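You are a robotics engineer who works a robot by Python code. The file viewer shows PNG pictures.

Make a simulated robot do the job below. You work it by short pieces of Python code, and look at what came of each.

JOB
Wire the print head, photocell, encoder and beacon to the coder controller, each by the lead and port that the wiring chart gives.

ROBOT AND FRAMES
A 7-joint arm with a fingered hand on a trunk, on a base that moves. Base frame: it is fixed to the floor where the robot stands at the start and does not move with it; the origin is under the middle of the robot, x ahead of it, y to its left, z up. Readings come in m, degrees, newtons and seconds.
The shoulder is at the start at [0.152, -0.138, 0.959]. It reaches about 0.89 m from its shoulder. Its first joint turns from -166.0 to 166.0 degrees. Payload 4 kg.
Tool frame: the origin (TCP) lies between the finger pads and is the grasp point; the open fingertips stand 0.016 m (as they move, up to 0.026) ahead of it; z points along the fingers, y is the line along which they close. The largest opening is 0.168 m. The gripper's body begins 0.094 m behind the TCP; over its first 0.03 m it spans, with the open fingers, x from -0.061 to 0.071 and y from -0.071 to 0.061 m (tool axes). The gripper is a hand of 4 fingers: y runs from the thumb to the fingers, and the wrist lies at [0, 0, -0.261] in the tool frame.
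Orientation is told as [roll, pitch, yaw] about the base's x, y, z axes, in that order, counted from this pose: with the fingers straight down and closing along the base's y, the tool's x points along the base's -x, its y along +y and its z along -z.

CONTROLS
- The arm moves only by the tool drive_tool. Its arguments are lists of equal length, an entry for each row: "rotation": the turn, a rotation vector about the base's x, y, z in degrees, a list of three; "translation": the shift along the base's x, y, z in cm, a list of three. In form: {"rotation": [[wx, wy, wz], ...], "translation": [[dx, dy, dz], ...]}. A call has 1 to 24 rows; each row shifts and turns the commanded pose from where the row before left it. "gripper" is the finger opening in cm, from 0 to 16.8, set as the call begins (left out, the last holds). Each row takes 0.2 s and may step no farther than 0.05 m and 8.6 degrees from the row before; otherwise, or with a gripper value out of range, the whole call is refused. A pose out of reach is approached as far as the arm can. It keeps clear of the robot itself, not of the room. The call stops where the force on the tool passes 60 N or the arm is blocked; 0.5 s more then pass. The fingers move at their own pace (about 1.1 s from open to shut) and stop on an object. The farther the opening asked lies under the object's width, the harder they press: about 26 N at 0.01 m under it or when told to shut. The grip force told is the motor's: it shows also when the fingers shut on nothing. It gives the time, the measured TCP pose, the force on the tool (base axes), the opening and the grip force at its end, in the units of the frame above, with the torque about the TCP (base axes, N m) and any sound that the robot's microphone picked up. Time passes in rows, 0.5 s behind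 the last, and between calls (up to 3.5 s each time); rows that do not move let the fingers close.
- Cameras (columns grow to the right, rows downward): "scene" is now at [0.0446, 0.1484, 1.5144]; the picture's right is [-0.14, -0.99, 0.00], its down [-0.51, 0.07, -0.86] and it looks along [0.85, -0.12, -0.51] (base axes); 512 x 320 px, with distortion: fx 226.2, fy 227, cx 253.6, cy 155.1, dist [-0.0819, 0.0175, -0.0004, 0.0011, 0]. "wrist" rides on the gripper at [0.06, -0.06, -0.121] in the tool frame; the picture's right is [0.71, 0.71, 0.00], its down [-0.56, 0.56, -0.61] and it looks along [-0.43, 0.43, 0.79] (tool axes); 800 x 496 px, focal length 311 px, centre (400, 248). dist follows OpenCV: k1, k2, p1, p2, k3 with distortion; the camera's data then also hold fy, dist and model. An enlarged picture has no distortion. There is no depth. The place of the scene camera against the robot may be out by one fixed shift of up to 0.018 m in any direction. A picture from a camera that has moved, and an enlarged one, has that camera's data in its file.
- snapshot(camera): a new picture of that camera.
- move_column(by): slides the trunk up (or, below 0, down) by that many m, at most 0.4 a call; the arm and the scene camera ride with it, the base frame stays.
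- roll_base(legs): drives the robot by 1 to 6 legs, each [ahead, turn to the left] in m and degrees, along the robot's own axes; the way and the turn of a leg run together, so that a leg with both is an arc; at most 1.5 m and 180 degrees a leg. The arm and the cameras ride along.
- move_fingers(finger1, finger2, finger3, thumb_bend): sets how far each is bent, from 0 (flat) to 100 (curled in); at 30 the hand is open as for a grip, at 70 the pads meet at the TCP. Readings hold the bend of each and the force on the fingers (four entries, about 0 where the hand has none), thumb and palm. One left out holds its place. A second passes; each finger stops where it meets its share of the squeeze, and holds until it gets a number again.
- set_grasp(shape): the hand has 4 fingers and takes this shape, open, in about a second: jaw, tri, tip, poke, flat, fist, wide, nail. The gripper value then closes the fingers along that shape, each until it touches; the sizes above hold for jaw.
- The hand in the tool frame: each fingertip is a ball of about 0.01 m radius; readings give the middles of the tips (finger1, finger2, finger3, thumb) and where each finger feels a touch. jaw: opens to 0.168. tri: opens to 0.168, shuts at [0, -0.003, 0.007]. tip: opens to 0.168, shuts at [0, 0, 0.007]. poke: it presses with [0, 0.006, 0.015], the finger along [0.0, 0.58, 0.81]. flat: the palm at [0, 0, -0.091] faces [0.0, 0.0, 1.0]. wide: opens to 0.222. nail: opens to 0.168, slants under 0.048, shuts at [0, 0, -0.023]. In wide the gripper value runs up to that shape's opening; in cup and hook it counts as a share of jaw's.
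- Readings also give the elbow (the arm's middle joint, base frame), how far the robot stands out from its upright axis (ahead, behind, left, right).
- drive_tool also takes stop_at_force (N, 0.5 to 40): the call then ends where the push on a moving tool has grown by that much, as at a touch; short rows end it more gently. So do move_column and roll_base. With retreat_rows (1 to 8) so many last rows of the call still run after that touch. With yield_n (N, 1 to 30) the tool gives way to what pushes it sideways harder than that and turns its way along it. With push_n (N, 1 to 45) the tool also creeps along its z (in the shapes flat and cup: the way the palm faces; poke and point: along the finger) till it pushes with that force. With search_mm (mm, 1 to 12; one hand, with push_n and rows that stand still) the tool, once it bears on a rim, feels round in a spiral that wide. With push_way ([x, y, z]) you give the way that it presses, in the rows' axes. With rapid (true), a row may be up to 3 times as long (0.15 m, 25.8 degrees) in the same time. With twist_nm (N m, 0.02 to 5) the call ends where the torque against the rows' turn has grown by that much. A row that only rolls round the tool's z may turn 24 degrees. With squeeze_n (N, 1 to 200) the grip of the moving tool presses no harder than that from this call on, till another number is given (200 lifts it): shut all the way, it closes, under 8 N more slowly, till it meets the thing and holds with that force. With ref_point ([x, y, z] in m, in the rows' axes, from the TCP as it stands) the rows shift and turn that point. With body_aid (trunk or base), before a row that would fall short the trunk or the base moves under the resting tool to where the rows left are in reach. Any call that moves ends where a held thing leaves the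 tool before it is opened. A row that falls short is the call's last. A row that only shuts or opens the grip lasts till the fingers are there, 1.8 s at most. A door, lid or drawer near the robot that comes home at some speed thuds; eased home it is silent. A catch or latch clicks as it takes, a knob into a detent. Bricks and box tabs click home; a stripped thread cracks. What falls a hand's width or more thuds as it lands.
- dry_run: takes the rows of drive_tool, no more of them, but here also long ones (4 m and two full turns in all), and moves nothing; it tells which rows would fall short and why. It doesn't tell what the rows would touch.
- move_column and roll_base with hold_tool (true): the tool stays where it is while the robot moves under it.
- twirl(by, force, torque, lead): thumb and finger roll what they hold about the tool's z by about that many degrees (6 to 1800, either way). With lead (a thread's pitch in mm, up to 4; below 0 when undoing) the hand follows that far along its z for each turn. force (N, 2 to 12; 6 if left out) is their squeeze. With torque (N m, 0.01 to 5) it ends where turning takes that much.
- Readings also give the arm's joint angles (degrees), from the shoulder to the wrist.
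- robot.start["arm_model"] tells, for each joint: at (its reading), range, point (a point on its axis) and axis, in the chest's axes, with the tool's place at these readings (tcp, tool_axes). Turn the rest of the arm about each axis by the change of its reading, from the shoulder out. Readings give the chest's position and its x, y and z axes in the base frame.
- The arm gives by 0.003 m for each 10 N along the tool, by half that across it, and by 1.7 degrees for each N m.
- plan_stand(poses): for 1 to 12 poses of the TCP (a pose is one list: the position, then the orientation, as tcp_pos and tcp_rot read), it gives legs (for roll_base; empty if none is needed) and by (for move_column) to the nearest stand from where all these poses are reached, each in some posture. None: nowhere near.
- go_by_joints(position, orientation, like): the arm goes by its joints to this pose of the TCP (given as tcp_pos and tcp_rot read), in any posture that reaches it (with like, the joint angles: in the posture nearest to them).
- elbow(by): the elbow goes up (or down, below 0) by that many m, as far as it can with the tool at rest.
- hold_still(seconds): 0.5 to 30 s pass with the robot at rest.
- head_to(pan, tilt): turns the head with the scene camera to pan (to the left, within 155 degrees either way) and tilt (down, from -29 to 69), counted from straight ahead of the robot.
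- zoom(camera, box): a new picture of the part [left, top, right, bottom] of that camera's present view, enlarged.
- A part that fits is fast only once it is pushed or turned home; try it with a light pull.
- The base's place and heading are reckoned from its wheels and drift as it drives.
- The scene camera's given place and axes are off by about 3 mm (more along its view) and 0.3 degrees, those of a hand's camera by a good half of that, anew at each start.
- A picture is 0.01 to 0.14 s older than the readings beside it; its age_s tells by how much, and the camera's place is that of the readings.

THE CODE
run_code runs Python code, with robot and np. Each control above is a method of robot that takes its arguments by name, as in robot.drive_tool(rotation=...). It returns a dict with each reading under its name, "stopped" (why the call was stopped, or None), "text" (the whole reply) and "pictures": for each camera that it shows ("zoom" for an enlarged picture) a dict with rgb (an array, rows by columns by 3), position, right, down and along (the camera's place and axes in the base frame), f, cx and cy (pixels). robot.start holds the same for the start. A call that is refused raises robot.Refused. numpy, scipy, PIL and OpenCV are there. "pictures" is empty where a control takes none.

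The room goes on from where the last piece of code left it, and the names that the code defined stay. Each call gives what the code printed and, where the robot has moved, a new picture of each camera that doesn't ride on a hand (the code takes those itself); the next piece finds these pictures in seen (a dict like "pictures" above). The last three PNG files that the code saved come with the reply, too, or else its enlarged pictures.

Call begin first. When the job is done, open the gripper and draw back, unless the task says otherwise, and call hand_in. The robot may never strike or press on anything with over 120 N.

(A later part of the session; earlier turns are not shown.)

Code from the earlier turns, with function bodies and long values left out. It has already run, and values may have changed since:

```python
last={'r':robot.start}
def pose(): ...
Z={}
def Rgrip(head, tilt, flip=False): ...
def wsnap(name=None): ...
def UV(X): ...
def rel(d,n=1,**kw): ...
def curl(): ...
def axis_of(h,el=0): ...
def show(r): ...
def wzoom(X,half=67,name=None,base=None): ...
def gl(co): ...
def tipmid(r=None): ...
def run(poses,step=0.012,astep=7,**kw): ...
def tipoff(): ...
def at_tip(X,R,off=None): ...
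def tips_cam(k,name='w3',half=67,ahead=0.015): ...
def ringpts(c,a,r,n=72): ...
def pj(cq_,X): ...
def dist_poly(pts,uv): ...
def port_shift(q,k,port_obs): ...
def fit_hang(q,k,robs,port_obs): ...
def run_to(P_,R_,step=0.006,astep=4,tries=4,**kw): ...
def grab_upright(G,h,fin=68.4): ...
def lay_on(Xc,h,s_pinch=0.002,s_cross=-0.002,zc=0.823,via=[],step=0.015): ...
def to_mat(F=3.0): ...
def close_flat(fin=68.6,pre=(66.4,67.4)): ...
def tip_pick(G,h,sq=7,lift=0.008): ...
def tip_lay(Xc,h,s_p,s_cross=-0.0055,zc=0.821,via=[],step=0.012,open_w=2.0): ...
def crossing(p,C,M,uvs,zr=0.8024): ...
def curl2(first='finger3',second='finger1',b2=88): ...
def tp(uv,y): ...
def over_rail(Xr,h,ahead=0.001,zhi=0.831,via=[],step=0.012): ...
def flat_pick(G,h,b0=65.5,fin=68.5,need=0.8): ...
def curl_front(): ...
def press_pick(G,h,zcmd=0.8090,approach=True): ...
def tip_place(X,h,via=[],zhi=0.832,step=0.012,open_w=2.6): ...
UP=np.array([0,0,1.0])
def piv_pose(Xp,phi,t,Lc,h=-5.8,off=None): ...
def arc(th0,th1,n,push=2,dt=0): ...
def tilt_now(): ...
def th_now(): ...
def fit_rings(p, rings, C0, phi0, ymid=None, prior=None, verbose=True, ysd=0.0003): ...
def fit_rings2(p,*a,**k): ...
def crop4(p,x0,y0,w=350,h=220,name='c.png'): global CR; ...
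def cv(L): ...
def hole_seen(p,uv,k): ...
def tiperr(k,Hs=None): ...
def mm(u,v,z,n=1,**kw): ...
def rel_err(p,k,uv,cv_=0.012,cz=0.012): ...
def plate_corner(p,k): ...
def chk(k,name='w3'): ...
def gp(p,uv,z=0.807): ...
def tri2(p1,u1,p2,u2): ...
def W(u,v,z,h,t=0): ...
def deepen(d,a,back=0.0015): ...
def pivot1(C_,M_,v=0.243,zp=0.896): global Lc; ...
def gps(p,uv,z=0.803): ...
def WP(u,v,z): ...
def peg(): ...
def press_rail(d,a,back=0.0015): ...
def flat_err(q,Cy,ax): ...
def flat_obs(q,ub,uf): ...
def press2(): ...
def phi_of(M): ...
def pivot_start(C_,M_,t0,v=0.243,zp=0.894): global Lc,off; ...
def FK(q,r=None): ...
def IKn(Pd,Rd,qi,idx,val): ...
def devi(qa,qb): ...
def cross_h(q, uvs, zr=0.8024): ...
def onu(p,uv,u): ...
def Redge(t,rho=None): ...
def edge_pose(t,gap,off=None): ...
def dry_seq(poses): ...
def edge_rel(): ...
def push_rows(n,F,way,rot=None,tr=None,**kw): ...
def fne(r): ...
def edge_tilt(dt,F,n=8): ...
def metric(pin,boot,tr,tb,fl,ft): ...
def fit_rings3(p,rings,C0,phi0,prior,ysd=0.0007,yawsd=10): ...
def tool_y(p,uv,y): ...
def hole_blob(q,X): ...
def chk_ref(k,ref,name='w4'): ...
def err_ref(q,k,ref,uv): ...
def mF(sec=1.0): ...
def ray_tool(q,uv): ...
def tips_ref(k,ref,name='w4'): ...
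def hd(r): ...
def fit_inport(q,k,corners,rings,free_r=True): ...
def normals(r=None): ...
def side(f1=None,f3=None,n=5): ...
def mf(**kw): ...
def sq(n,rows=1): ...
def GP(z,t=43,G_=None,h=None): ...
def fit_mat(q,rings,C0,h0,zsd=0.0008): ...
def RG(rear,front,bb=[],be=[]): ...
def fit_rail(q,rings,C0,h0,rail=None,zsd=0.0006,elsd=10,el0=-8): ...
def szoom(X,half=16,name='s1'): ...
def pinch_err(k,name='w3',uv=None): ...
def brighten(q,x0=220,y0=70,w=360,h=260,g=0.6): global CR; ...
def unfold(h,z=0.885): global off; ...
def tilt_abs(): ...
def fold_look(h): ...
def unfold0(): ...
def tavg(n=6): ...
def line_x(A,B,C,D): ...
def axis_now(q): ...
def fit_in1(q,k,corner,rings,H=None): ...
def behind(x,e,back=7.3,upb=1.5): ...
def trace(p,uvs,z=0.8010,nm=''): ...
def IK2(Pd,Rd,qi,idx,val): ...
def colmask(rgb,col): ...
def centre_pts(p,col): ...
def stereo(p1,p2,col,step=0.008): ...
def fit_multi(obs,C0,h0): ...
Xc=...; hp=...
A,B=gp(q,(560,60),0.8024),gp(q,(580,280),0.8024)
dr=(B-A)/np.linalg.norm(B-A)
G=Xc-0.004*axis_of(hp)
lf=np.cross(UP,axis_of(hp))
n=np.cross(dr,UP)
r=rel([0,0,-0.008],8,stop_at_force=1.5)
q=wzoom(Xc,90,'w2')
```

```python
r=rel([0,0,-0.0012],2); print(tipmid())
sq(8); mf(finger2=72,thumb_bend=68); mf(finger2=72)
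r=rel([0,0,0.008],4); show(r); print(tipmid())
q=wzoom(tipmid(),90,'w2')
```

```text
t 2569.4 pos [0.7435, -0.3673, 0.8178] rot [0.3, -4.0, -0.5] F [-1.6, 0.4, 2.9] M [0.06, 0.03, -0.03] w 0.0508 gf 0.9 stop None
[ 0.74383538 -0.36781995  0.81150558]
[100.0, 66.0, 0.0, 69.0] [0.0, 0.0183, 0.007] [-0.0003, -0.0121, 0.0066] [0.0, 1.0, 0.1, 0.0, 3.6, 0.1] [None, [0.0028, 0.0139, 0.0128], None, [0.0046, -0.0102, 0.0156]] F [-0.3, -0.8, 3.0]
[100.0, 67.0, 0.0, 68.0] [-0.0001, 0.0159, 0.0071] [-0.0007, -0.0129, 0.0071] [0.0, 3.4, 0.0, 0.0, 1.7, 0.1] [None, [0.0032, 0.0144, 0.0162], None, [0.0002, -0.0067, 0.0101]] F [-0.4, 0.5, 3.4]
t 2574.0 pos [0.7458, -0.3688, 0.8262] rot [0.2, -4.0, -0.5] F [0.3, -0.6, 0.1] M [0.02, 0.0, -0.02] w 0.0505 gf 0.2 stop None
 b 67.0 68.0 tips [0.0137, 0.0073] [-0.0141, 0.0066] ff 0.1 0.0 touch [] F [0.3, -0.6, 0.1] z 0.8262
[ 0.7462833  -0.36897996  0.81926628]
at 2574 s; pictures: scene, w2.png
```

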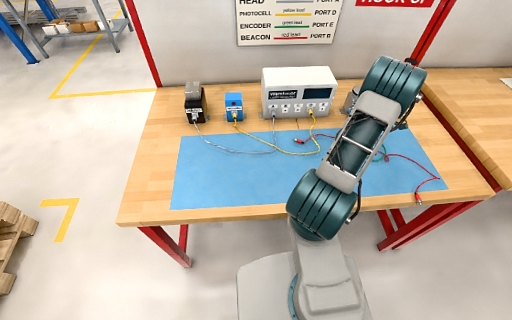

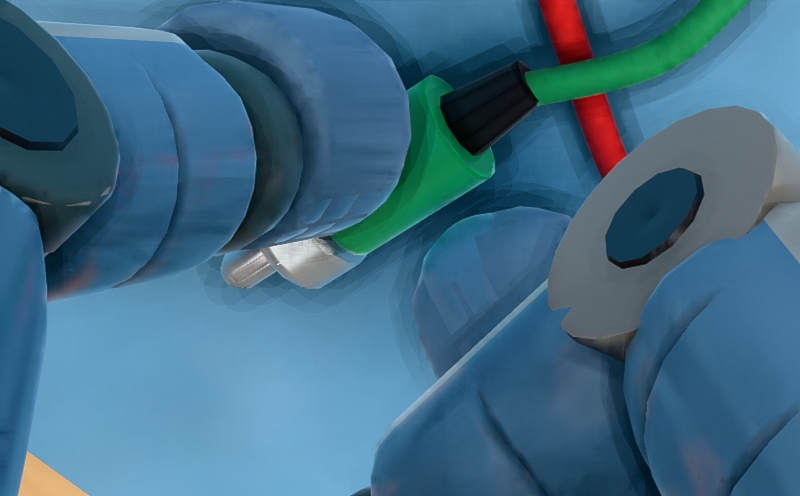

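```python
sq(200); mf(finger2=64.7,thumb_bend=65); off=tipoff()
q=wzoom(Xc,90,'w1')
```

```text
[100.0, 64.0, 0.0, 65.0] [-0.0003, 0.0225, 0.0075] [0.0005, -0.0203, 0.0069] [0.0, 0.1, 0.1, 0.1, 0.0, 0.0] None F [0.0, 0.1, 0.7]
at 2575 s; pictures: scene, w1.png
```

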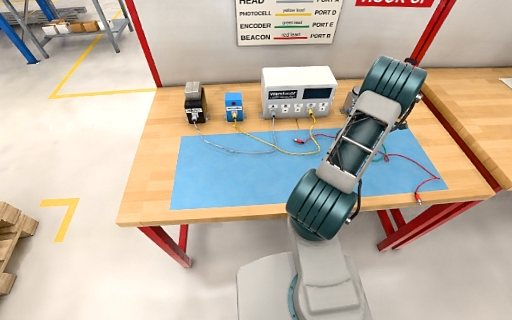

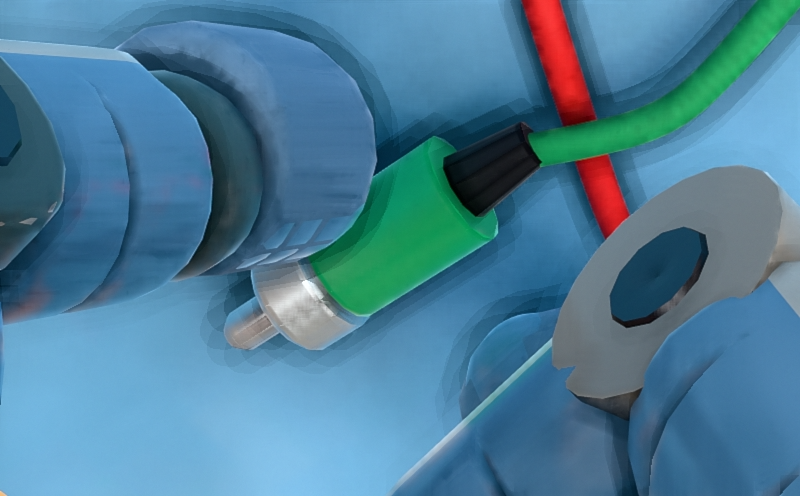

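```python
q=Z['w1']
Xc,hp=fit_mat(q,RG([(435,137),(430,152),(440,188),(462,220),(488,240),(498,226)],[(311,260),(322,287),(342,308),(364,315)],[(445,160),(455,192),(478,215)],[(520,122),(531,130),(541,160)]),Xc,hp)
hg=hp; G=Xc-0.004*axis_of(hp)
run([GP(0.8155,0)],step=0.004,astep=2); tm=tipmid(); d=G-tm; d[2]=0; rel(d,1); print((tipmid()-G).round(4))
def down_to_mat(fmax=1.2,n=10,dz=0.0008):
    for i in range(n):
        r=robot.drive_tool(rotation=[[0,0,0]]*2,translation=[[0,0,-dz*100],[0,0,0]]); last['r']=r; ff=r['finger forces']
        if max(ff[1],ff[4])>0.35: break
    print('z',tipmid()[2].round(4),ff,r.get('touch'))
down_to_mat()
def mfq(**kw):
    r=robot.move_fingers(**kw); last['r']=r; hd(r); show(r); return r
mfq(finger2=66,thumb_bend=66.3)
sq(9); mfq(finger2=72,thumb_bend=68); mfq(finger2=72)
```

```text
rms 2.4 [ 0.7481 -0.3681  0.8054] head -7.4 el 0.1
tips at s -3.1 lat 1.1 z 0.8182
t 2577.0 pos [0.7439, -0.3695, 0.8228] rot [-0.2, -0.1, -7.4] F [0.2, 0.6, 1.0] M [0.02, 0.0, -0.01] w 0.0521 gf 0.1 stop None
[-0.0002 -0.0008  0.0102]
z 0.8111 [0.0, 1.6, 0.0, 0.0, 0.0, 0.1] [None, [0.0011, 0.0223, 0.0165], None, None]
 b 65.0 66.0 tips [0.0186, 0.006] [-0.0185, 0.0058] ff 0.5 1.1 touch [[0.001, 0.0204, 0.0161], [0.0005, -0.0175, 0.0186]] F [-0.4, 0.5, 2.0] z 0.8172
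 b 67.0 68.0 tips [0.014, 0.0078] [-0.0134, 0.0066] ff 5.0 2.5 touch [[0.0, 0.0109, 0.0147], [0.0006, -0.006, 0.0091]] F [0.6, 0.6, 1.9] z 0.8199
 b 68.0 69.0 tips [0.0143, 0.0071] [-0.0128, 0.007] ff 5.1 5.5 touch [[0.0, 0.0072, 0.0098], [0.0, -0.0056, 0.0096]] F [0.3, -1.0, 2.7] z 0.8197
at 2586 s; pictures: scene
```

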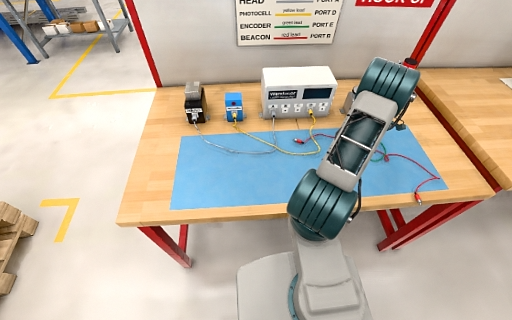

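```python
r=rel([0,0,0.003],3); show(r)
r=rel([0,0,0.006],3); show(r); print(tipmid())
q=wzoom(tipmid(),90,'w2')
```

```text
t 2586.8 pos [0.7418, -0.3692, 0.8196] rot [-0.2, -0.2, -7.5] F [-0.1, -0.2, 0.3] M [0.0, 0.0, 0.0] w 0.0501 gf 3.9 stop None
 b 67.0 69.0 tips [0.0143, 0.0082] [-0.0128, 0.007] ff 4.3 3.9 touch [[-0.0003, 0.0074, 0.0096], [0.0006, -0.0059, 0.0102]] F [-0.1, -0.2, 0.3] z 0.8196
t 2587.7 pos [0.7449, -0.3686, 0.8268] rot [-0.3, -0.1, -7.3] F [-0.1, -0.7, -0.9] M [-0.02, -0.01, -0.03] w 0.0499 gf 3.7 stop None
 b 67.0 69.0 tips [0.0143, 0.0082] [-0.0122, 0.0073] ff 3.6 3.6 touch [[0.0001, 0.007, 0.0097], [-0.0003, -0.0056, 0.0101]] F [-0.1, -0.7, -0.9] z 0.8268
[ 0.74474412 -0.36756238  0.8190441 ]
at 2588 s; pictures: scene, w2.png
```

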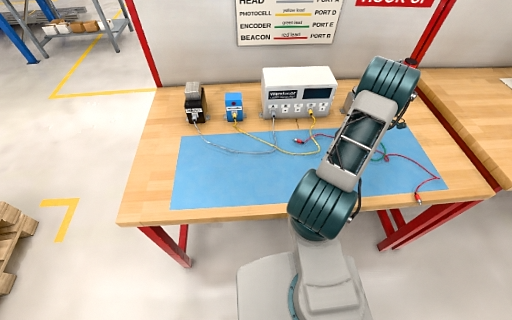

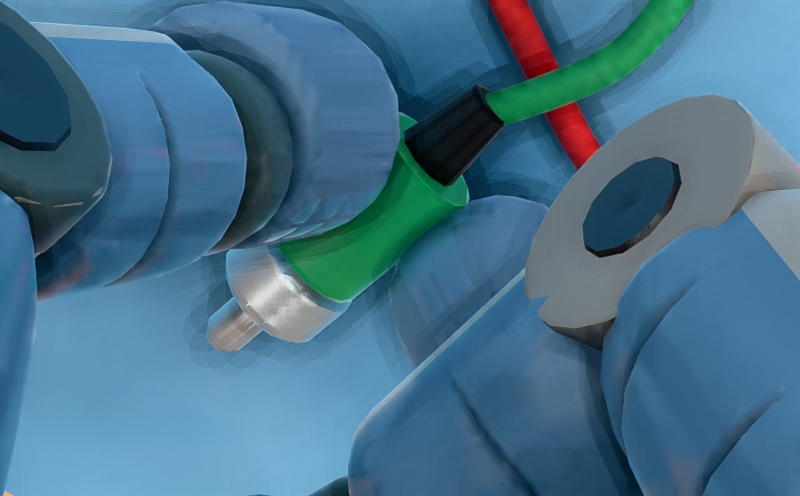

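```python
q=Z['w2']
rings=RG([(403,113),(403,135),(415,168),(438,195),(462,207),(468,195)],[(280,245),(293,270),(318,293),(347,302)],[(407,140),(420,168),(445,186)],[(478,86),(492,95),(503,122)])
Ct,Mt=fit_rings3(q,rings,[-0.004,0,0.011],0,-0.004)
A,B=gp(q,(510,10),0.8024),gp(q,(577,137),0.8024); print(UV(A),UV(B),np.degrees(np.arctan2(*(B-A)[[1,0]])))
off=tipoff(); Xr=0.5*(A+B); hg=20
G=Xr+axis_of(hg)*0.001
tm=tipmid()
run([(at_tip([tm[0],tm[1],0.8225],Rgrip(0,0),off),Rgrip(0,0)),GP(0.8225,0)],step=0.005,astep=4); show(last['r'])
run([GP(0.819,0)],step=0.002)
last['r']=robot.hold_still(seconds=0.5)
q=wzoom(tipmid()-np.array([0,0,0.005]),100,'w2'); print(last['r']['joint angles'])
```

```text
rms 1.7 [ 2.7  2.1 -0.2 -0.7] C [-0.0055  0.0027  0.016 ] pitch -2.9 yaw -1.9 pinch s -5.3 off 8.6 pin [-0.0325  0.0018  0.0147]
[-0.17059165 -0.22634778  0.8024    ] [-0.164715   -0.20828844  0.8024    ] 66.27471853284835
 b 67.0 69.0 tips [0.0143, 0.0082] [-0.0122, 0.0073] ff 3.6 3.5 touch [[-0.0001, 0.0069, 0.0104], [-0.0008, -0.0059, 0.0098]] F [0.0, 0.8, -0.6] z 0.8307
[1.1, 40.5, 38.2, 87.1, 0.3, 54.6, -156.6]
at 2591 s; pictures: scene, w2.png
```

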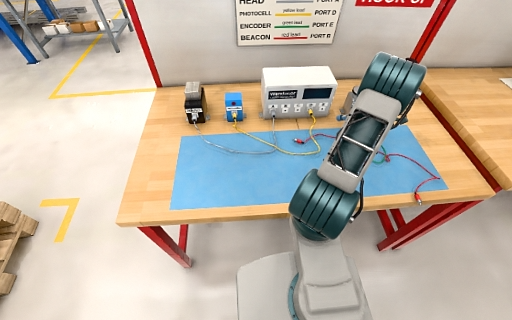

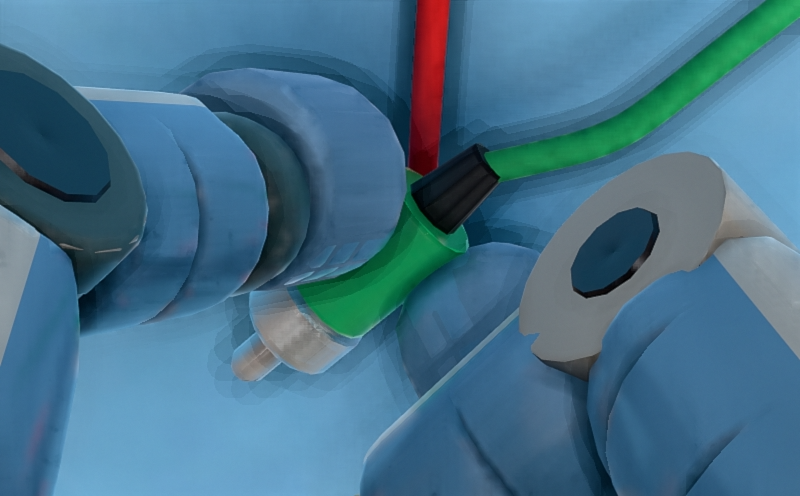

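```python
r=rel(-axis_of(64)*0.018,4); show(r)
last['r']=robot.hold_still(seconds=0.5)
q=wzoom(tipmid()-np.array([0,0,0.005]),100,'w2'); w=wsnap('w')
```

```text
t 2592.1 pos [0.7201, -0.3751, 0.8258] rot [-0.1, 0.1, 20.1] F [-0.1, 0.4, 0.1] M [-0.02, -0.01, -0.02] w 0.0499 gf 3.2 stop None
 b 67.0 69.0 tips [0.0143, 0.0082] [-0.0122, 0.0073] ff 3.7 3.5 touch [[0.0001, 0.0069, 0.0105], [-0.0005, -0.0064, 0.0095]] F [-0.1, 0.4, 0.1] z 0.8258
at 2593 s; pictures: scene, w2.png, w.png
```

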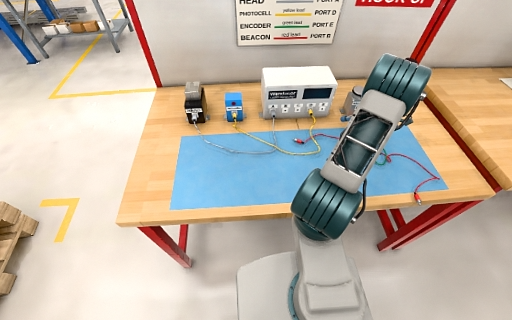

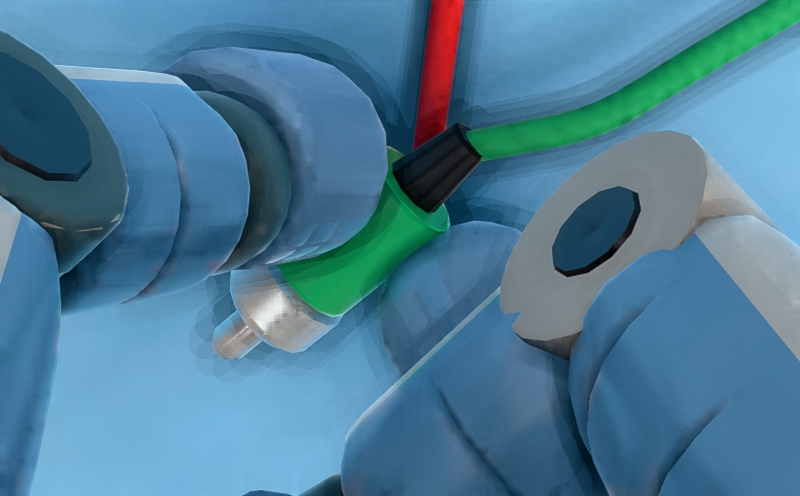

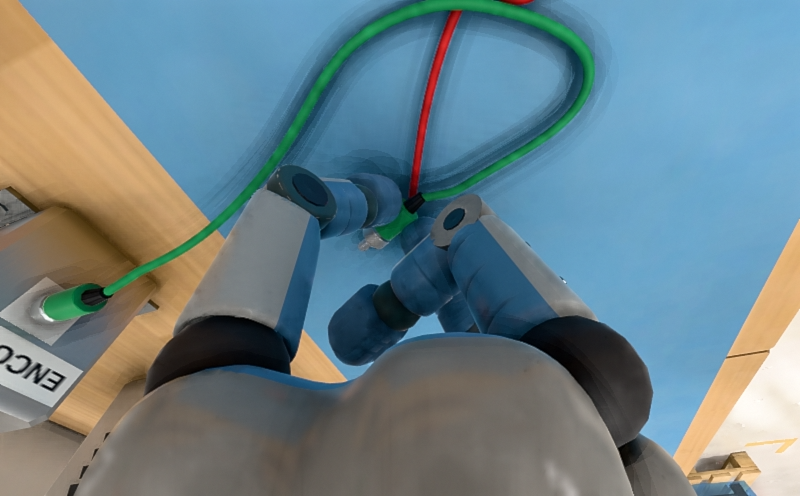

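```python
q=Z['w2']
for zr in (0.8024,0.800): x,n_,f_=cross_h(q,[(447,10),(430,138)],zr)
G=tipmid(); 
dry_seq([GP(0.813,14),GP(0.813,28),GP(0.813,44)])
```

```text
rail -8.8 mm ahead of pinch, angle 40, tips z 0.8161
rail -9.2 mm ahead of pinch, angle 40, tips z 0.8161
every row is in reach
fingertips at the last pose, as now bent (base frame): [[0.697, -0.385, 0.873], [0.715, -0.363, 0.813], [0.79, -0.351, 0.918], [0.724, -0.388, 0.814]]
at 2593 s; pictures: scene
```

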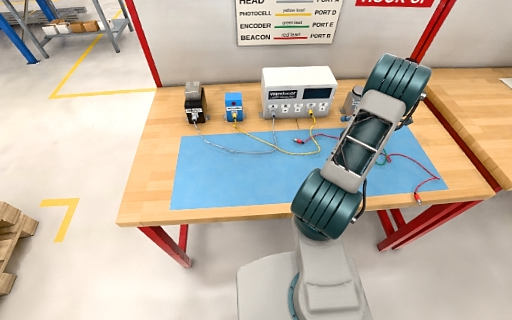

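```python
rel([0,0,0.004],2); rel(-f_*0.0085,3)
last['r']=robot.hold_still(seconds=0.5); show(last['r']); print(tipmid())
q=wzoom(tipmid()-np.array([0,0,0.008]),120,'w2'); print(q['tcp'][0],pose()[0])
```

```text
t 2593.6 pos [0.7192, -0.376, 0.8308] rot [-0.2, 0.1, 20.1] F [0.2, 0.1, -0.2] M [-0.02, -0.01, 0.04] w 0.0499 gf 3.4 stop None
t 2594.6 pos [0.7123, -0.3788, 0.8295] rot [-0.2, 0.1, 20.1] F [-0.7, 0.0, 0.0] M [0.0, 0.0, -0.02] w 0.0499 gf 4.2 stop None
 b 67.0 69.0 tips [0.0143, 0.0082] [-0.0122, 0.0073] ff 3.7 3.5 touch [[0.0001, 0.0063, 0.0099], [0.0002, -0.0052, 0.0096]] F [0.1, -0.2, -0.4] z 0.8296
[ 0.71195402 -0.37794711  0.82184692]
[ 0.71155203 -0.37925996  0.83017993] [ 0.7126 -0.3788  0.8296]
at 2595 s; pictures: scene, w2.png
```

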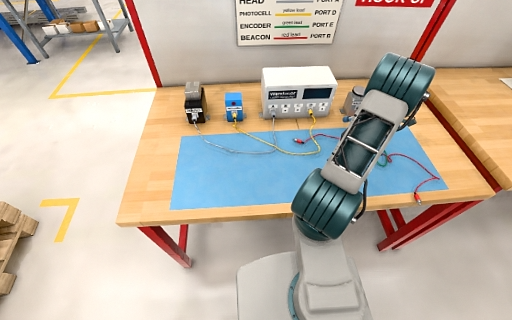

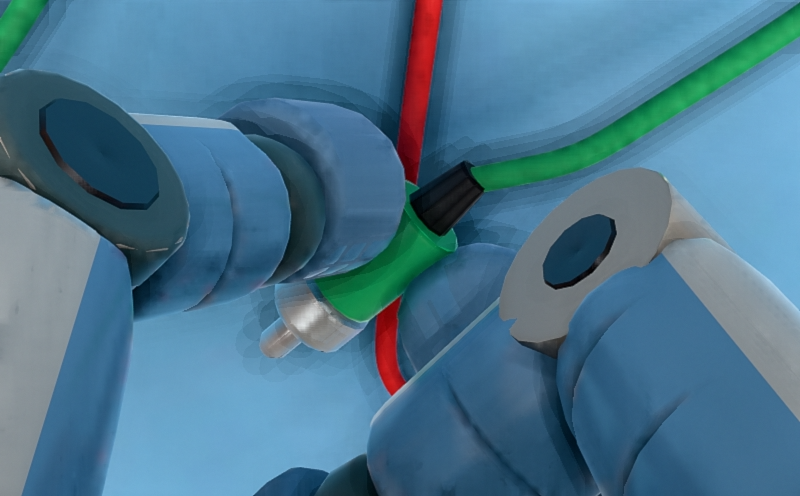

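```python
x,n_,f_=cross_h(q,[(409,165),(388,320)],0.8015)
P_,R_=q['tcp']; tm=P_+R_@tipoff(); G=tm+f_*(x-0.0005); hg=14; off=tipoff()
run([GP(0.8215,0)],step=0.003,astep=3); print((tipmid()-G).round(4))
r=rel([0,0,-0.009],9,stop_at_force=0.9); show(r); print(tipmid(),(tipmid()-G).round(4))
q=wzoom(tipmid()-np.array([0,0,0.004]),100,'w2')
```

```text
rail -1.2 mm ahead of pinch, angle 39, tips z 0.8224
[-0.0013 -0.0015 -0.0015]
t 2598.2 pos [0.7094, -0.3808, 0.8238] rot [0.2, -0.1, 14.1] F [-0.5, -0.7, 1.2] M [-0.02, -0.01, -0.01] w 0.0496 gf 3.8 stop stopped in row 8: the force on the tool changed by as much as was asked; the commanded pose now lies on the row's line, as far along as the tool got
 b 67.0 69.0 tips [0.0143, 0.0082] [-0.0122, 0.0073] ff 4.1 4.0 touch [[-0.0001, 0.0067, 0.0098], [0.0, -0.005, 0.01]] F [-0.5, -0.7, 1.2] z 0.8238
[ 0.70885977 -0.37982519  0.8160532 ] [-0.0005 -0.0008 -0.0064]
at 2598 s; pictures: scene, w2.png
```

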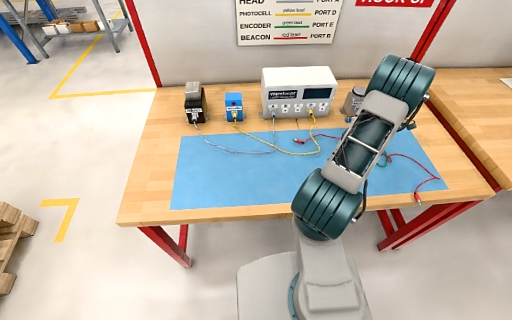

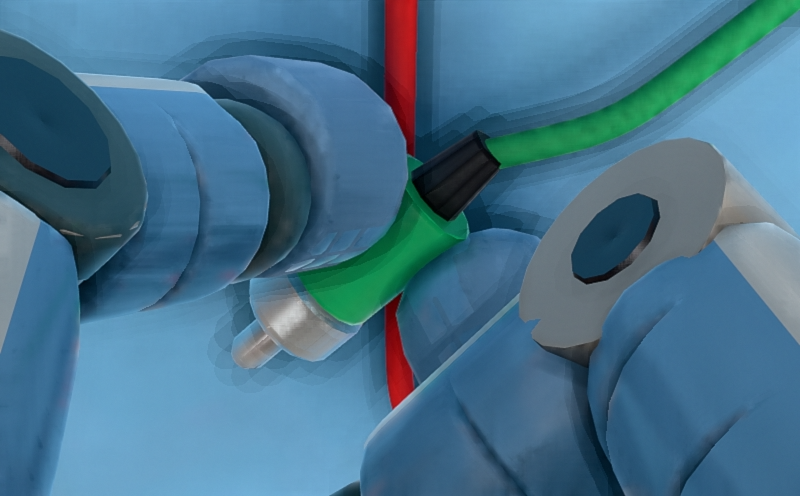

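```python
cross_h(q,[(401,100),(394,330)],0.8015)
sq(200); mfq(finger2=66.3,thumb_bend=67.4)
q=wzoom(tipmid()-np.array([0,0,0.004]),100,'w1')
off=tipoff(); G=tipmid()
run([GP(0.8145,0),GP(0.8145,20)],step=0.002,astep=3); show(last['r']); print((tipmid()-G).round(4))
q=wzoom(tipmid()-np.array([0,0,0.004]),100,'w2')
```

```text
rail 0.6 mm ahead of pinch, angle 44, tips z 0.8147
 b 67.0 67.0 tips [0.0172, 0.0056] [-0.0153, 0.0067] ff 0.0 0.0 touch [] F [0.2, -0.1, 0.2] z 0.8235
 b 66.0 67.0 tips [0.0176, 0.0071] [-0.0153, 0.0067] ff 0.0 0.0 touch [] F [0.2, -0.1, -1.1] z 0.8192
[ 0.0009  0.0002 -0.0046]
at 2602 s; pictures: scene, w1.png, w2.png
```

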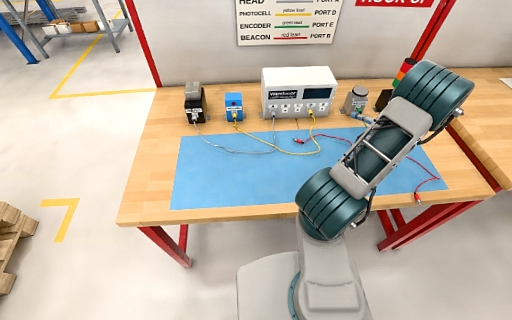

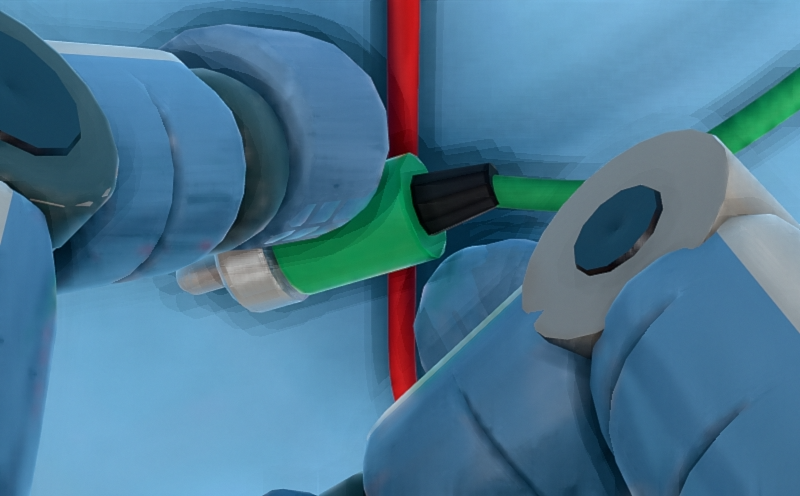

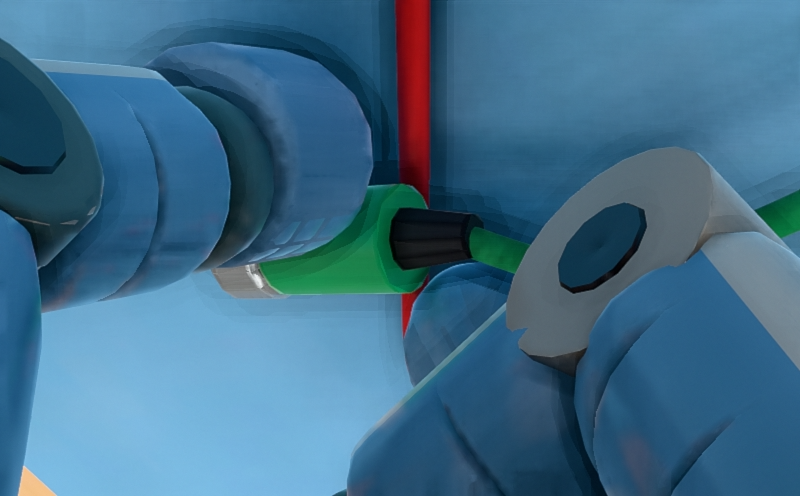

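```python
run([GP(0.8145,42)],step=0.002,astep=3); last['r']=robot.hold_still(seconds=0.5); show(last['r']); print((tipmid()-G).round(4),tipmid()[2])
q=wzoom(tipmid()-np.array([0,0,0.004]),67,'w2')
```

```text
b 66.0 67.0 tips [0.0176, 0.0071] [-0.0153, 0.0067] ff 0.1 0.0 touch [] F [-0.4, 0.3, -0.1] z 0.8208
[-0.0003  0.0002 -0.0016] 0.8157258124433042
at 2605 s; pictures: scene, w2.png
```

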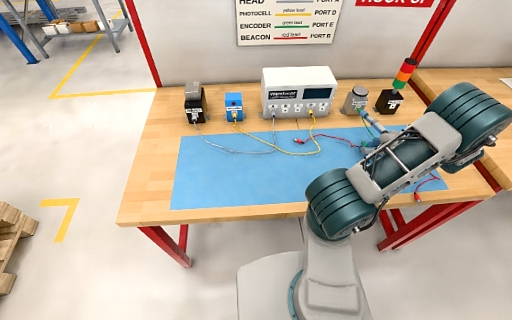

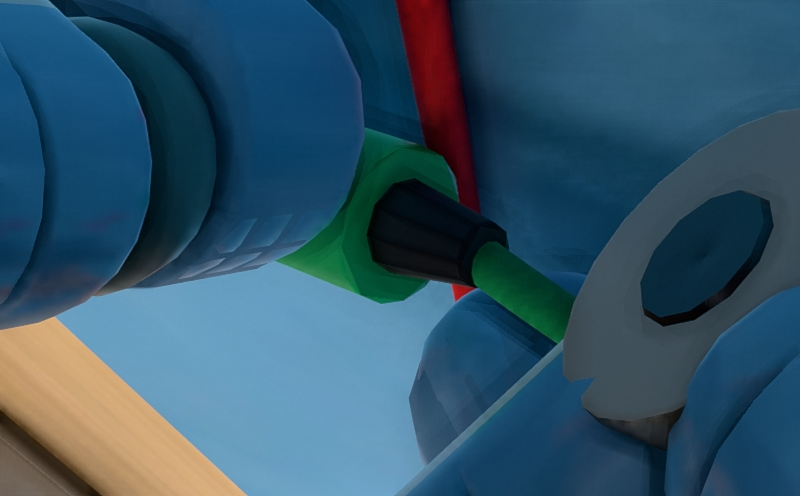

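```python
q=Z['w2']
r1_=RG([(380,160),(355,188),(342,235),(350,280),(378,303),(405,298),(410,146),(440,156),(456,180)],[],[(415,180),(385,192),(367,230),(374,262)],[(505,232),(490,222),(472,236),(462,265),(470,286)])
X1,h1,e1=fit_rail(q,r1_,np.r_[G[:2],0.81],-8,rail=[(432,60),(466,290)])
cross_h(q,[(432,60),(466,290)],0.8024)
```

```text
rms 0.9 [ 0.7202 -0.3789  0.8099] head -8.9 el -7.2
tips s -12.6 lat -0.7 up 4.9
rail crosses at s -9.6 angle 67, axis z there 0.8111
rail 2.7 mm ahead of pinch, angle 44, tips z 0.8163
at 2605 s; pictures: none, as the robot has not moved
```

```python
mfq(finger2=64.8,thumb_bend=65.6); off=tipoff()
G=G+axis_of(-8)*0.0055; hg=2
run([GP(0.8145,42)],step=0.002,astep=2); last['r']=robot.hold_still(seconds=0.5); show(last['r']); print((tipmid()-G).round(4),tipmid()[2])
q=wzoom(tipmid()-np.array([0,0,0.004]),67,'w2')
```

```text
b 64.0 65.0 tips [0.0218, 0.0073] [-0.0199, 0.0066] ff 0.0 0.1 touch [] F [0.5, -0.6, -0.3] z 0.8208
 b 64.0 65.0 tips [0.0218, 0.0073] [-0.0199, 0.0066] ff 0.0 0.0 touch [] F [-0.8, 0.2, -0.1] z 0.8195
[ 0.0001  0.0003 -0.0028] 0.8145992302584106
at 2608 s; pictures: scene, w2.png
```

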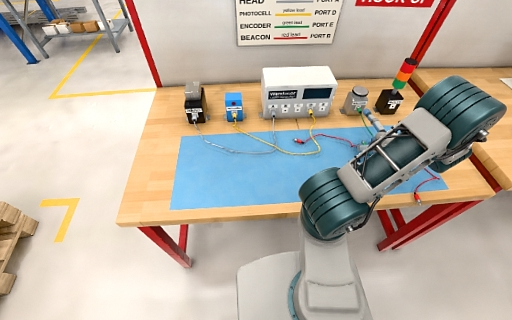

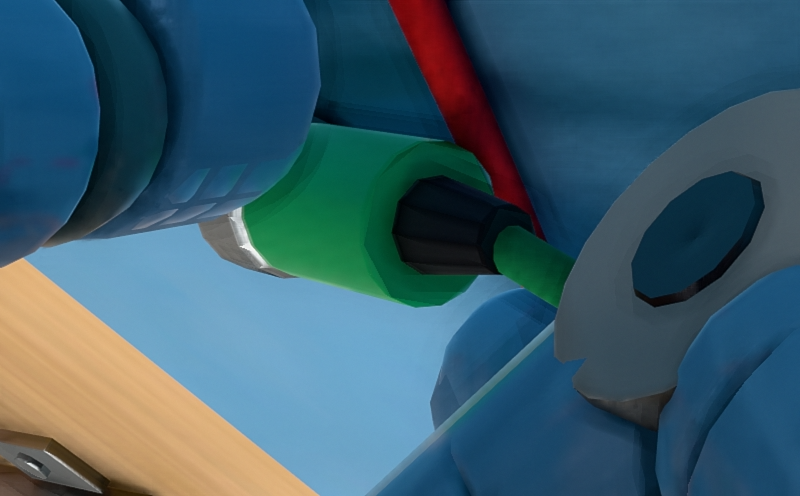

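```python
q=Z['w2']
r1_=RG([(405,152),(378,180),(363,230),(372,272),(392,298),(418,307),(450,302),(438,140),(470,152),(490,180)],[(315,123),(243,210),(250,243),(268,264)],[(440,176),(410,186),(392,225),(398,258)],[(528,213),(512,206),(492,216),(480,248),(490,272)])
X1,h1,e1=fit_rail(q,r1_,np.r_[G[:2],0.81],-8,rail=[(435,40),(500,170)])
cross_h(q,[(435,40),(500,170)],0.8024)
fit_multi([(q,r1_)],X1,h1)
```

```text
rms 1.3 [ 0.7201 -0.3803  0.8097] head -7.8 el -7.5
tips s -5.6 lat -0.5 up 4.1
rail crosses at s -10.9 angle 69, axis z there 0.8112
rail -6.4 mm ahead of pinch, angle 60, tips z 0.8145
rms 1.4 [ 0.72   -0.3803  0.8098] [-7.8 -7.5]
at 2608 s; pictures: none, as the robot has not moved
```

```python
G=G-axis_of(-8)*0.0018+np.cross(UP,axis_of(0))*0.0005; hg=4
run([GP(0.8142,42)],step=0.002,astep=2)
down_to_mat(dz=0.0007,n=5)
print((tipmid()-G).round(4))
r=rel([0,0,0.0004],1); sq(9)
mfq(finger2=66,thumb_bend=67)
q=wzoom(tipmid()-np.array([0,0,0.004]),67,'w1')
mfq(finger2=72,thumb_bend=68.3); mfq(finger2=72)
q=wzoom(tipmid()-np.array([0,0,0.004]),67,'w2'); print(tipmid())
```

```text
z 0.8122 [0.1, 0.2, 0.0, 0.1, 0.4, 0.0] [None, None, None, [0.0057, -0.0208, 0.0175]]
[-0.0007  0.0004 -0.0052]
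t 2611.4 pos [0.7074, -0.3808, 0.817] rot [0.3, -41.9, 3.4] F [0.1, -0.1, 0.4] M [0.0, 0.04, 0.03] w 0.0518 gf 0.5 stop None
 b 66.0 67.0 tips [0.0177, 0.0059] [-0.0164, 0.0065] ff 0.0 0.2 touch [] F [-0.2, 0.7, -0.5] z 0.8169
 b 67.0 68.0 tips [0.0143, 0.0079] [-0.0131, 0.007] ff 3.5 1.0 touch [[0.0041, 0.0148, 0.0167], [-0.0004, -0.0065, 0.0093]] F [-0.6, 0.0, 1.8] z 0.8175
 b 71.0 68.0 tips [0.0086, 0.0054] [-0.0131, 0.007] ff 0.2 0.6 touch [[0.0025, -0.0112, 0.0158]] F [0.3, 1.1, -0.1] z 0.8169
[ 0.71278132 -0.38344167  0.81227369]
at 2617 s; pictures: scene, w1.png, w2.png
```

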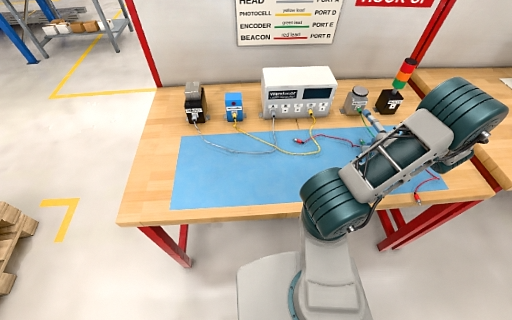

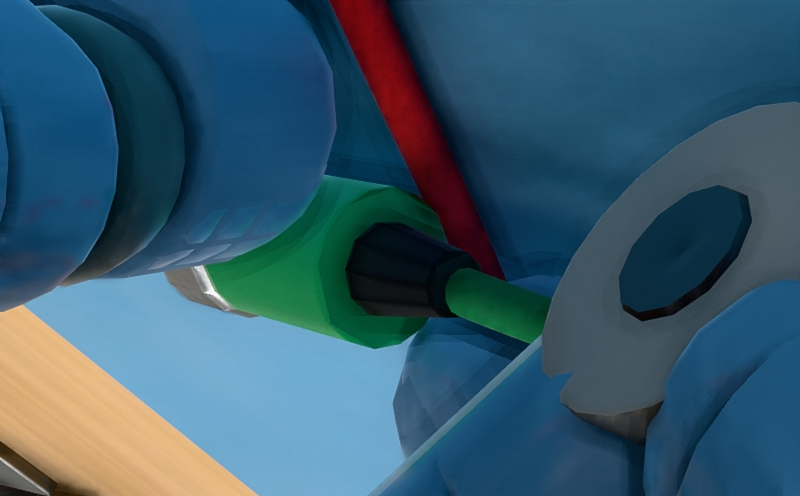

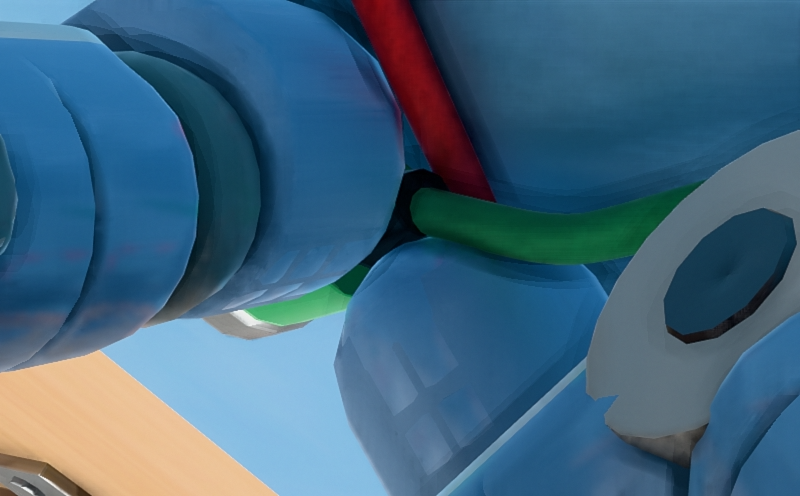

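```python
sq(200); mfq(finger2=64.5,thumb_bend=65); off=tipoff()
rel([0,0,0.015],2)
G=G+axis_of(5)*0.011; hg=5
run([GP(0.835,0)],step=0.01,astep=4); last['r']=robot.hold_still(seconds=0.5); print(UV(tipmid()))
q=wzoom(np.r_[G[:2],0.807],90,'w2')
```

```text
b 65.0 64.0 tips [0.0207, 0.0061] [-0.0204, 0.0062] ff 0.1 0.0 touch [] F [-0.7, 0.8, -0.5] z 0.8169
t 2619.3 pos [0.7093, -0.3816, 0.8312] rot [0.3, -41.9, 3.4] F [0.7, 0.0, 0.6] M [0.04, -0.04, -0.02] w 0.0511 gf 0.0 stop None
[-0.16912326 -0.23680337  0.83600235]
at 2622 s; pictures: scene, w2.png
```

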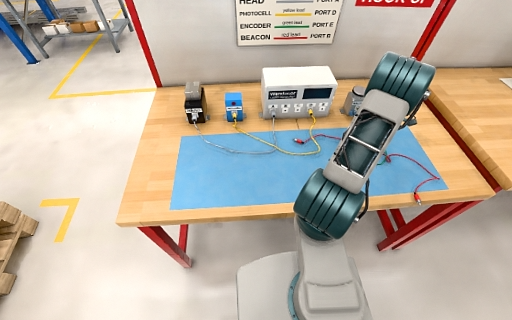

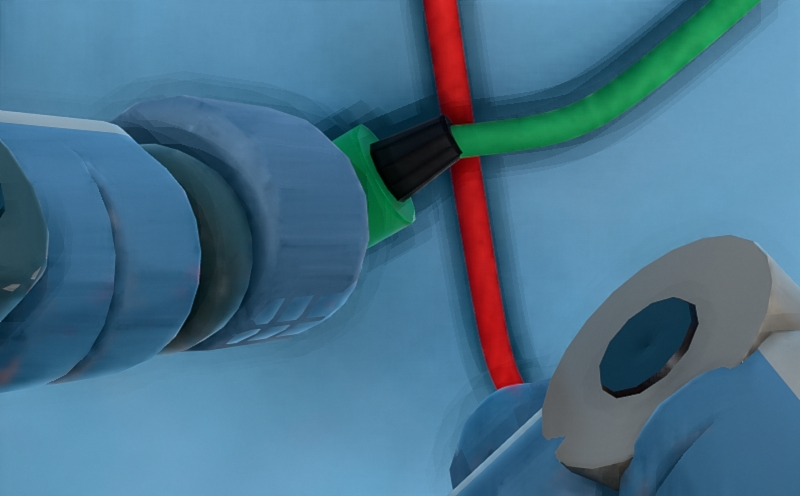

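```python
G=G+axis_of(-85)*0.014+axis_of(5)*0.002
run([GP(0.83,0)],step=0.006,astep=4); last['r']=robot.hold_still(seconds=0.5)
q=wzoom(np.r_[G[:2],0.807],90,'w2')
```

```text
at 2624 s; pictures: scene, w2.png
```

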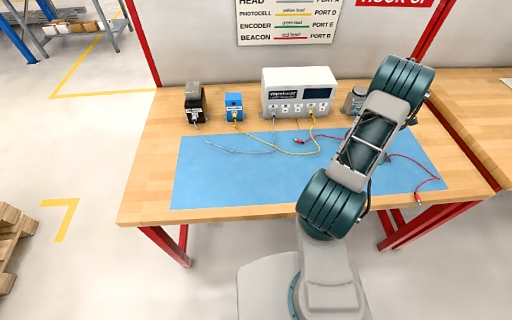

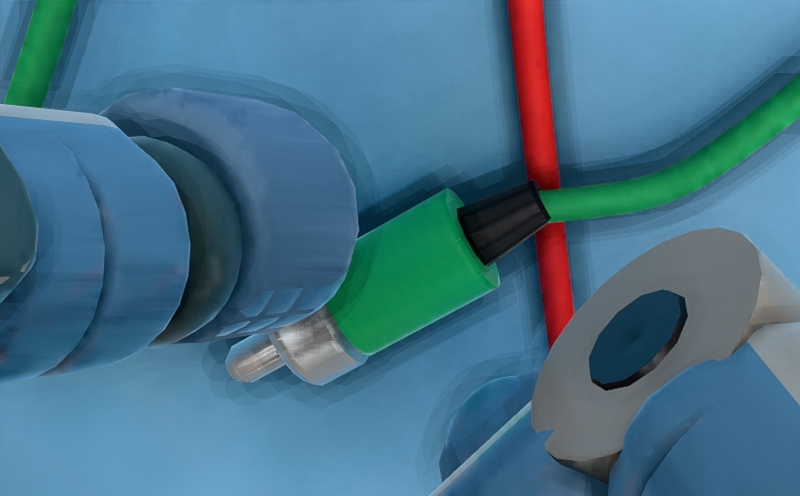

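```python
q=Z['w2']
Xc,hp=fit_mat(q,RG([(447,189),(446,205),(458,238),(478,270),(494,287),(499,272)],[(328,305),(342,333),(366,355)],[(458,212),(468,240),(487,265)],[(530,182),(540,190),(551,219)]),np.r_[G[:2],0.807],-5)
A,B=gp(q,(542,170),0.8015),gp(q,(561,320),0.8015); dr=(B-A)/np.linalg.norm(B-A); print('rail head',np.degrees(np.arctan2(dr[1],dr[0])))
hg=hp; G=Xc-0.001*axis_of(hp); lf=np.cross(UP,axis_of(hp)); n=np.cross(dr,UP); print('left ball dist',(G+lf*0.015-A)@n*1e3,(G+lf*0.0185-A)@n*1e3)
def up_pick(G_,h_):
    global G,hg,off
    G=G_; hg=h_; sq(200); mfq(finger2=65.2,thumb_bend=65.5); off=tipoff()
    run([GP(0.824,0),GP(0.8155,0)],step=0.004,astep=2); tm=tipmid(); d=G-tm; d[2]=0; rel(d*0.7,1); print((tipmid()-G).round(4))
    down_to_mat()
    mfq(finger2=66,thumb_bend=66.3)
    sq(9); mfq(finger2=72,thumb_bend=68); mfq(finger2=72)
    r=rel([0,0,0.003],3); show(r)
    r=rel([0,0,0.008],3); show(r); print(tipmid())
up_pick(G,hp)
q=wzoom(tipmid(),90,'w2')
```

```text
rms 2.5 [ 0.7312 -0.3857  0.8054] head -7.6 el 0.7
tips at s -1.5 lat -4.2 z 0.8295
rail head 60.57217777322896
left ball dist 12.422779157583495 11.120181045826516
 b 65.0 65.0 tips [0.0198, 0.0067] [-0.0204, 0.0062] ff 0.0 0.1 touch [] F [0.3, -1.1, -0.4] z 0.8374
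t 2628.0 pos [0.7292, -0.3857, 0.8199] rot [0.1, -0.1, -7.7] F [-0.4, -0.3, 0.0] M [-0.01, -0.01, 0.0] w 0.0511 gf 0.0 stop None
[-0.0009 -0.0004  0.0081]
z 0.811 [0.0, 0.9, 0.0, 0.0, 0.1, 0.0] [None, [0.0012, 0.0205, 0.0183], None, None]
 b 66.0 65.0 tips [0.0177, 0.0071] [-0.0179, 0.0053] ff 0.1 0.0 touch [] F [-0.5, 0.6, 0.1] z 0.8174
 b 67.0 68.0 tips [0.0149, 0.0076] [-0.0136, 0.0067] ff 4.8 2.0 touch [[0.001, 0.0111, 0.0139], [-0.0008, -0.006, 0.0087]] F [0.3, 0.5, 3.8] z 0.8191
 b 68.0 69.0 tips [0.0144, 0.0063] [-0.0124, 0.0071] ff 4.0 5.5 touch [[-0.0001, 0.0072, 0.0097], [0.0004, -0.0069, 0.0106]] F [0.0, -1.2, 2.9] z 0.8188
t 2634.9 pos [0.728, -0.3852, 0.819] rot [0.2, -0.1, -7.7] F [0.4, -0.4, -0.8] M [-0.03, 0.02, -0.02] w 0.0504 gf 3.8 stop None
 b 67.0 69.0 tips [0.0144, 0.0063] [-0.0124, 0.0071] ff 3.7 3.7 touch [[0.0002, 0.007, 0.0097], [-0.0003, -0.0063, 0.0105]] F [0.4, -0.4, -0.8] z 0.819
t 2635.8 pos [0.7297, -0.3855, 0.8292] rot [0.1, -0.2, -7.7] F [-0.4, -0.5, -0.2] M [0.0, -0.01, 0.0] w 0.0505 gf 3.9 stop None
 b 67.0 69.0 tips [0.0144, 0.0063] [-0.0124, 0.0071] ff 3.5 3.3 touch [[-0.0008, 0.0066, 0.0099], [-0.0001, -0.0058, 0.0096]] F [-0.4, -0.5, -0.2] z 0.8292
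[ 0.72961098 -0.38446707  0.82250092]
at 2636 s; pictures: scene, w2.png
```

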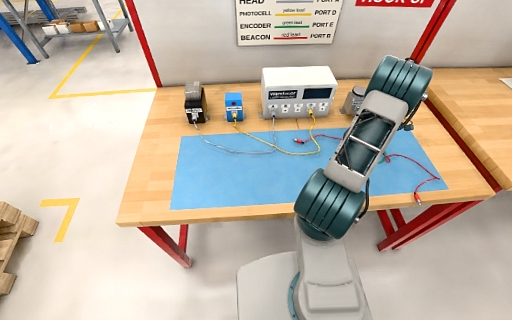

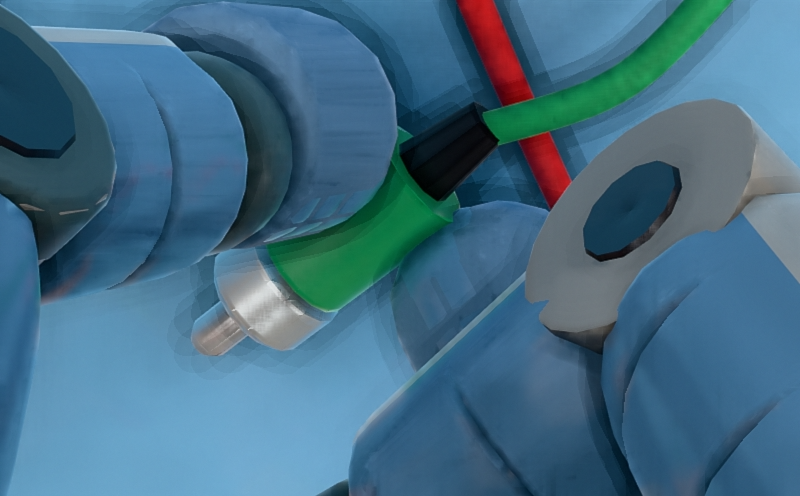

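```python
off=tipoff()
run([W(-0.165,-0.245,0.84,-5),W(-0.185,-0.285,0.842,-15),W(-0.20,-0.315,0.842,-20),W(-0.205,-0.27,0.835,5),W(-0.195,-0.245,0.826,24),W(-0.178,-0.232,0.823,25)],step=0.008,astep=4); show(last['r'])
last['r']=robot.hold_still(seconds=0.5); print(last['r']['joint angles'])
q=wzoom(tipmid()-np.array([0,0,0.008]),120,'w2'); w=wsnap('w')
G=tipmid(); hg=25; dry_seq([GP(0.813,14),GP(0.813,28),GP(0.813,45)])
```

```text
b 67.0 69.0 tips [0.0144, 0.0063] [-0.0124, 0.0071] ff 3.3 3.3 touch [[-0.0001, 0.0077, 0.01], [-0.0003, -0.0061, 0.0094]] F [0.0, -0.5, -0.4] z 0.8298
[5.4, 37.4, 36.7, 89.0, 0.2, 54.6, -162.6]
every row is in reach
fingertips at the last pose, as now bent (base frame): [[0.691, -0.385, 0.87], [0.708, -0.362, 0.812], [0.781, -0.343, 0.916], [0.72, -0.386, 0.812]]
at 2643 s; pictures: scene, w2.png, w.png
```

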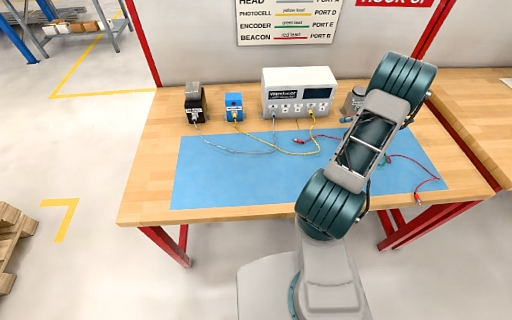

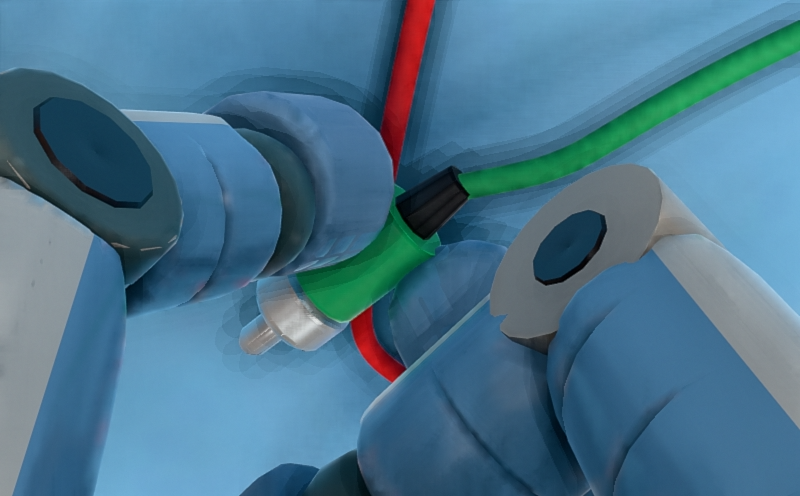

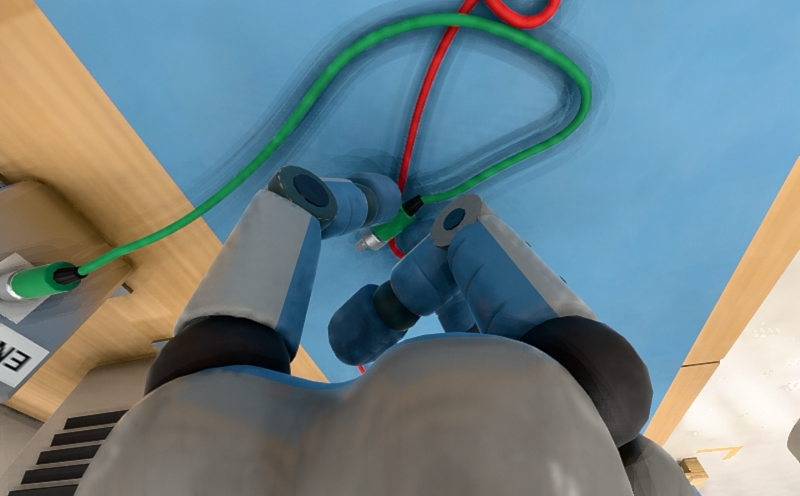

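```python
def rail_rel(q,uvs,z=0.8015):
    P_,R_=q['tcp']; tm=P_+R_@tipoff(); f=-R_[:,0].copy(); f[2]=0; f/=np.linalg.norm(f); l=np.cross(UP,f)
    print([np.round([(gp(q,uv,z)-tm)@f*1e3,(gp(q,uv,z)-tm)@l*1e3],1).tolist() for uv in uvs],'tips z %.4f'%tm[2]); return f,l,tm
q=Z['w2']
f_,l_,tm=rail_rel(q,[(421,5),(405,75),(392,150),(361,320),(368,345),(385,365),(402,374)])
rings=RG([(396,187),(394,203),(404,228),(420,246),(436,253),(440,243)],[(296,277),(305,295),(324,313),(345,321)],[(397,206),(408,226),(426,240)],[(452,167),(461,174),(470,196)])
Ct,Mt=fit_rings3(q,rings,[-0.004,0,0.011],0,-0.004)
```

```text
[[-25.0, -18.8], [-15.7, -12.7], [-5.2, -5.0], [23.2, 15.6], [26.4, 20.6], [27.6, 26.2], [26.9, 30.1]] tips z 0.8212
rms 1.1 [ 2.6  2.3 -0.5 -1.2] C [-0.0069  0.0022  0.0156] pitch -3.4 yaw -5.1 pinch s -6.4 off 9.3 pin [-0.0337 -0.0002  0.014 ]
at 2643 s; pictures: none, as the robot has not moved
```

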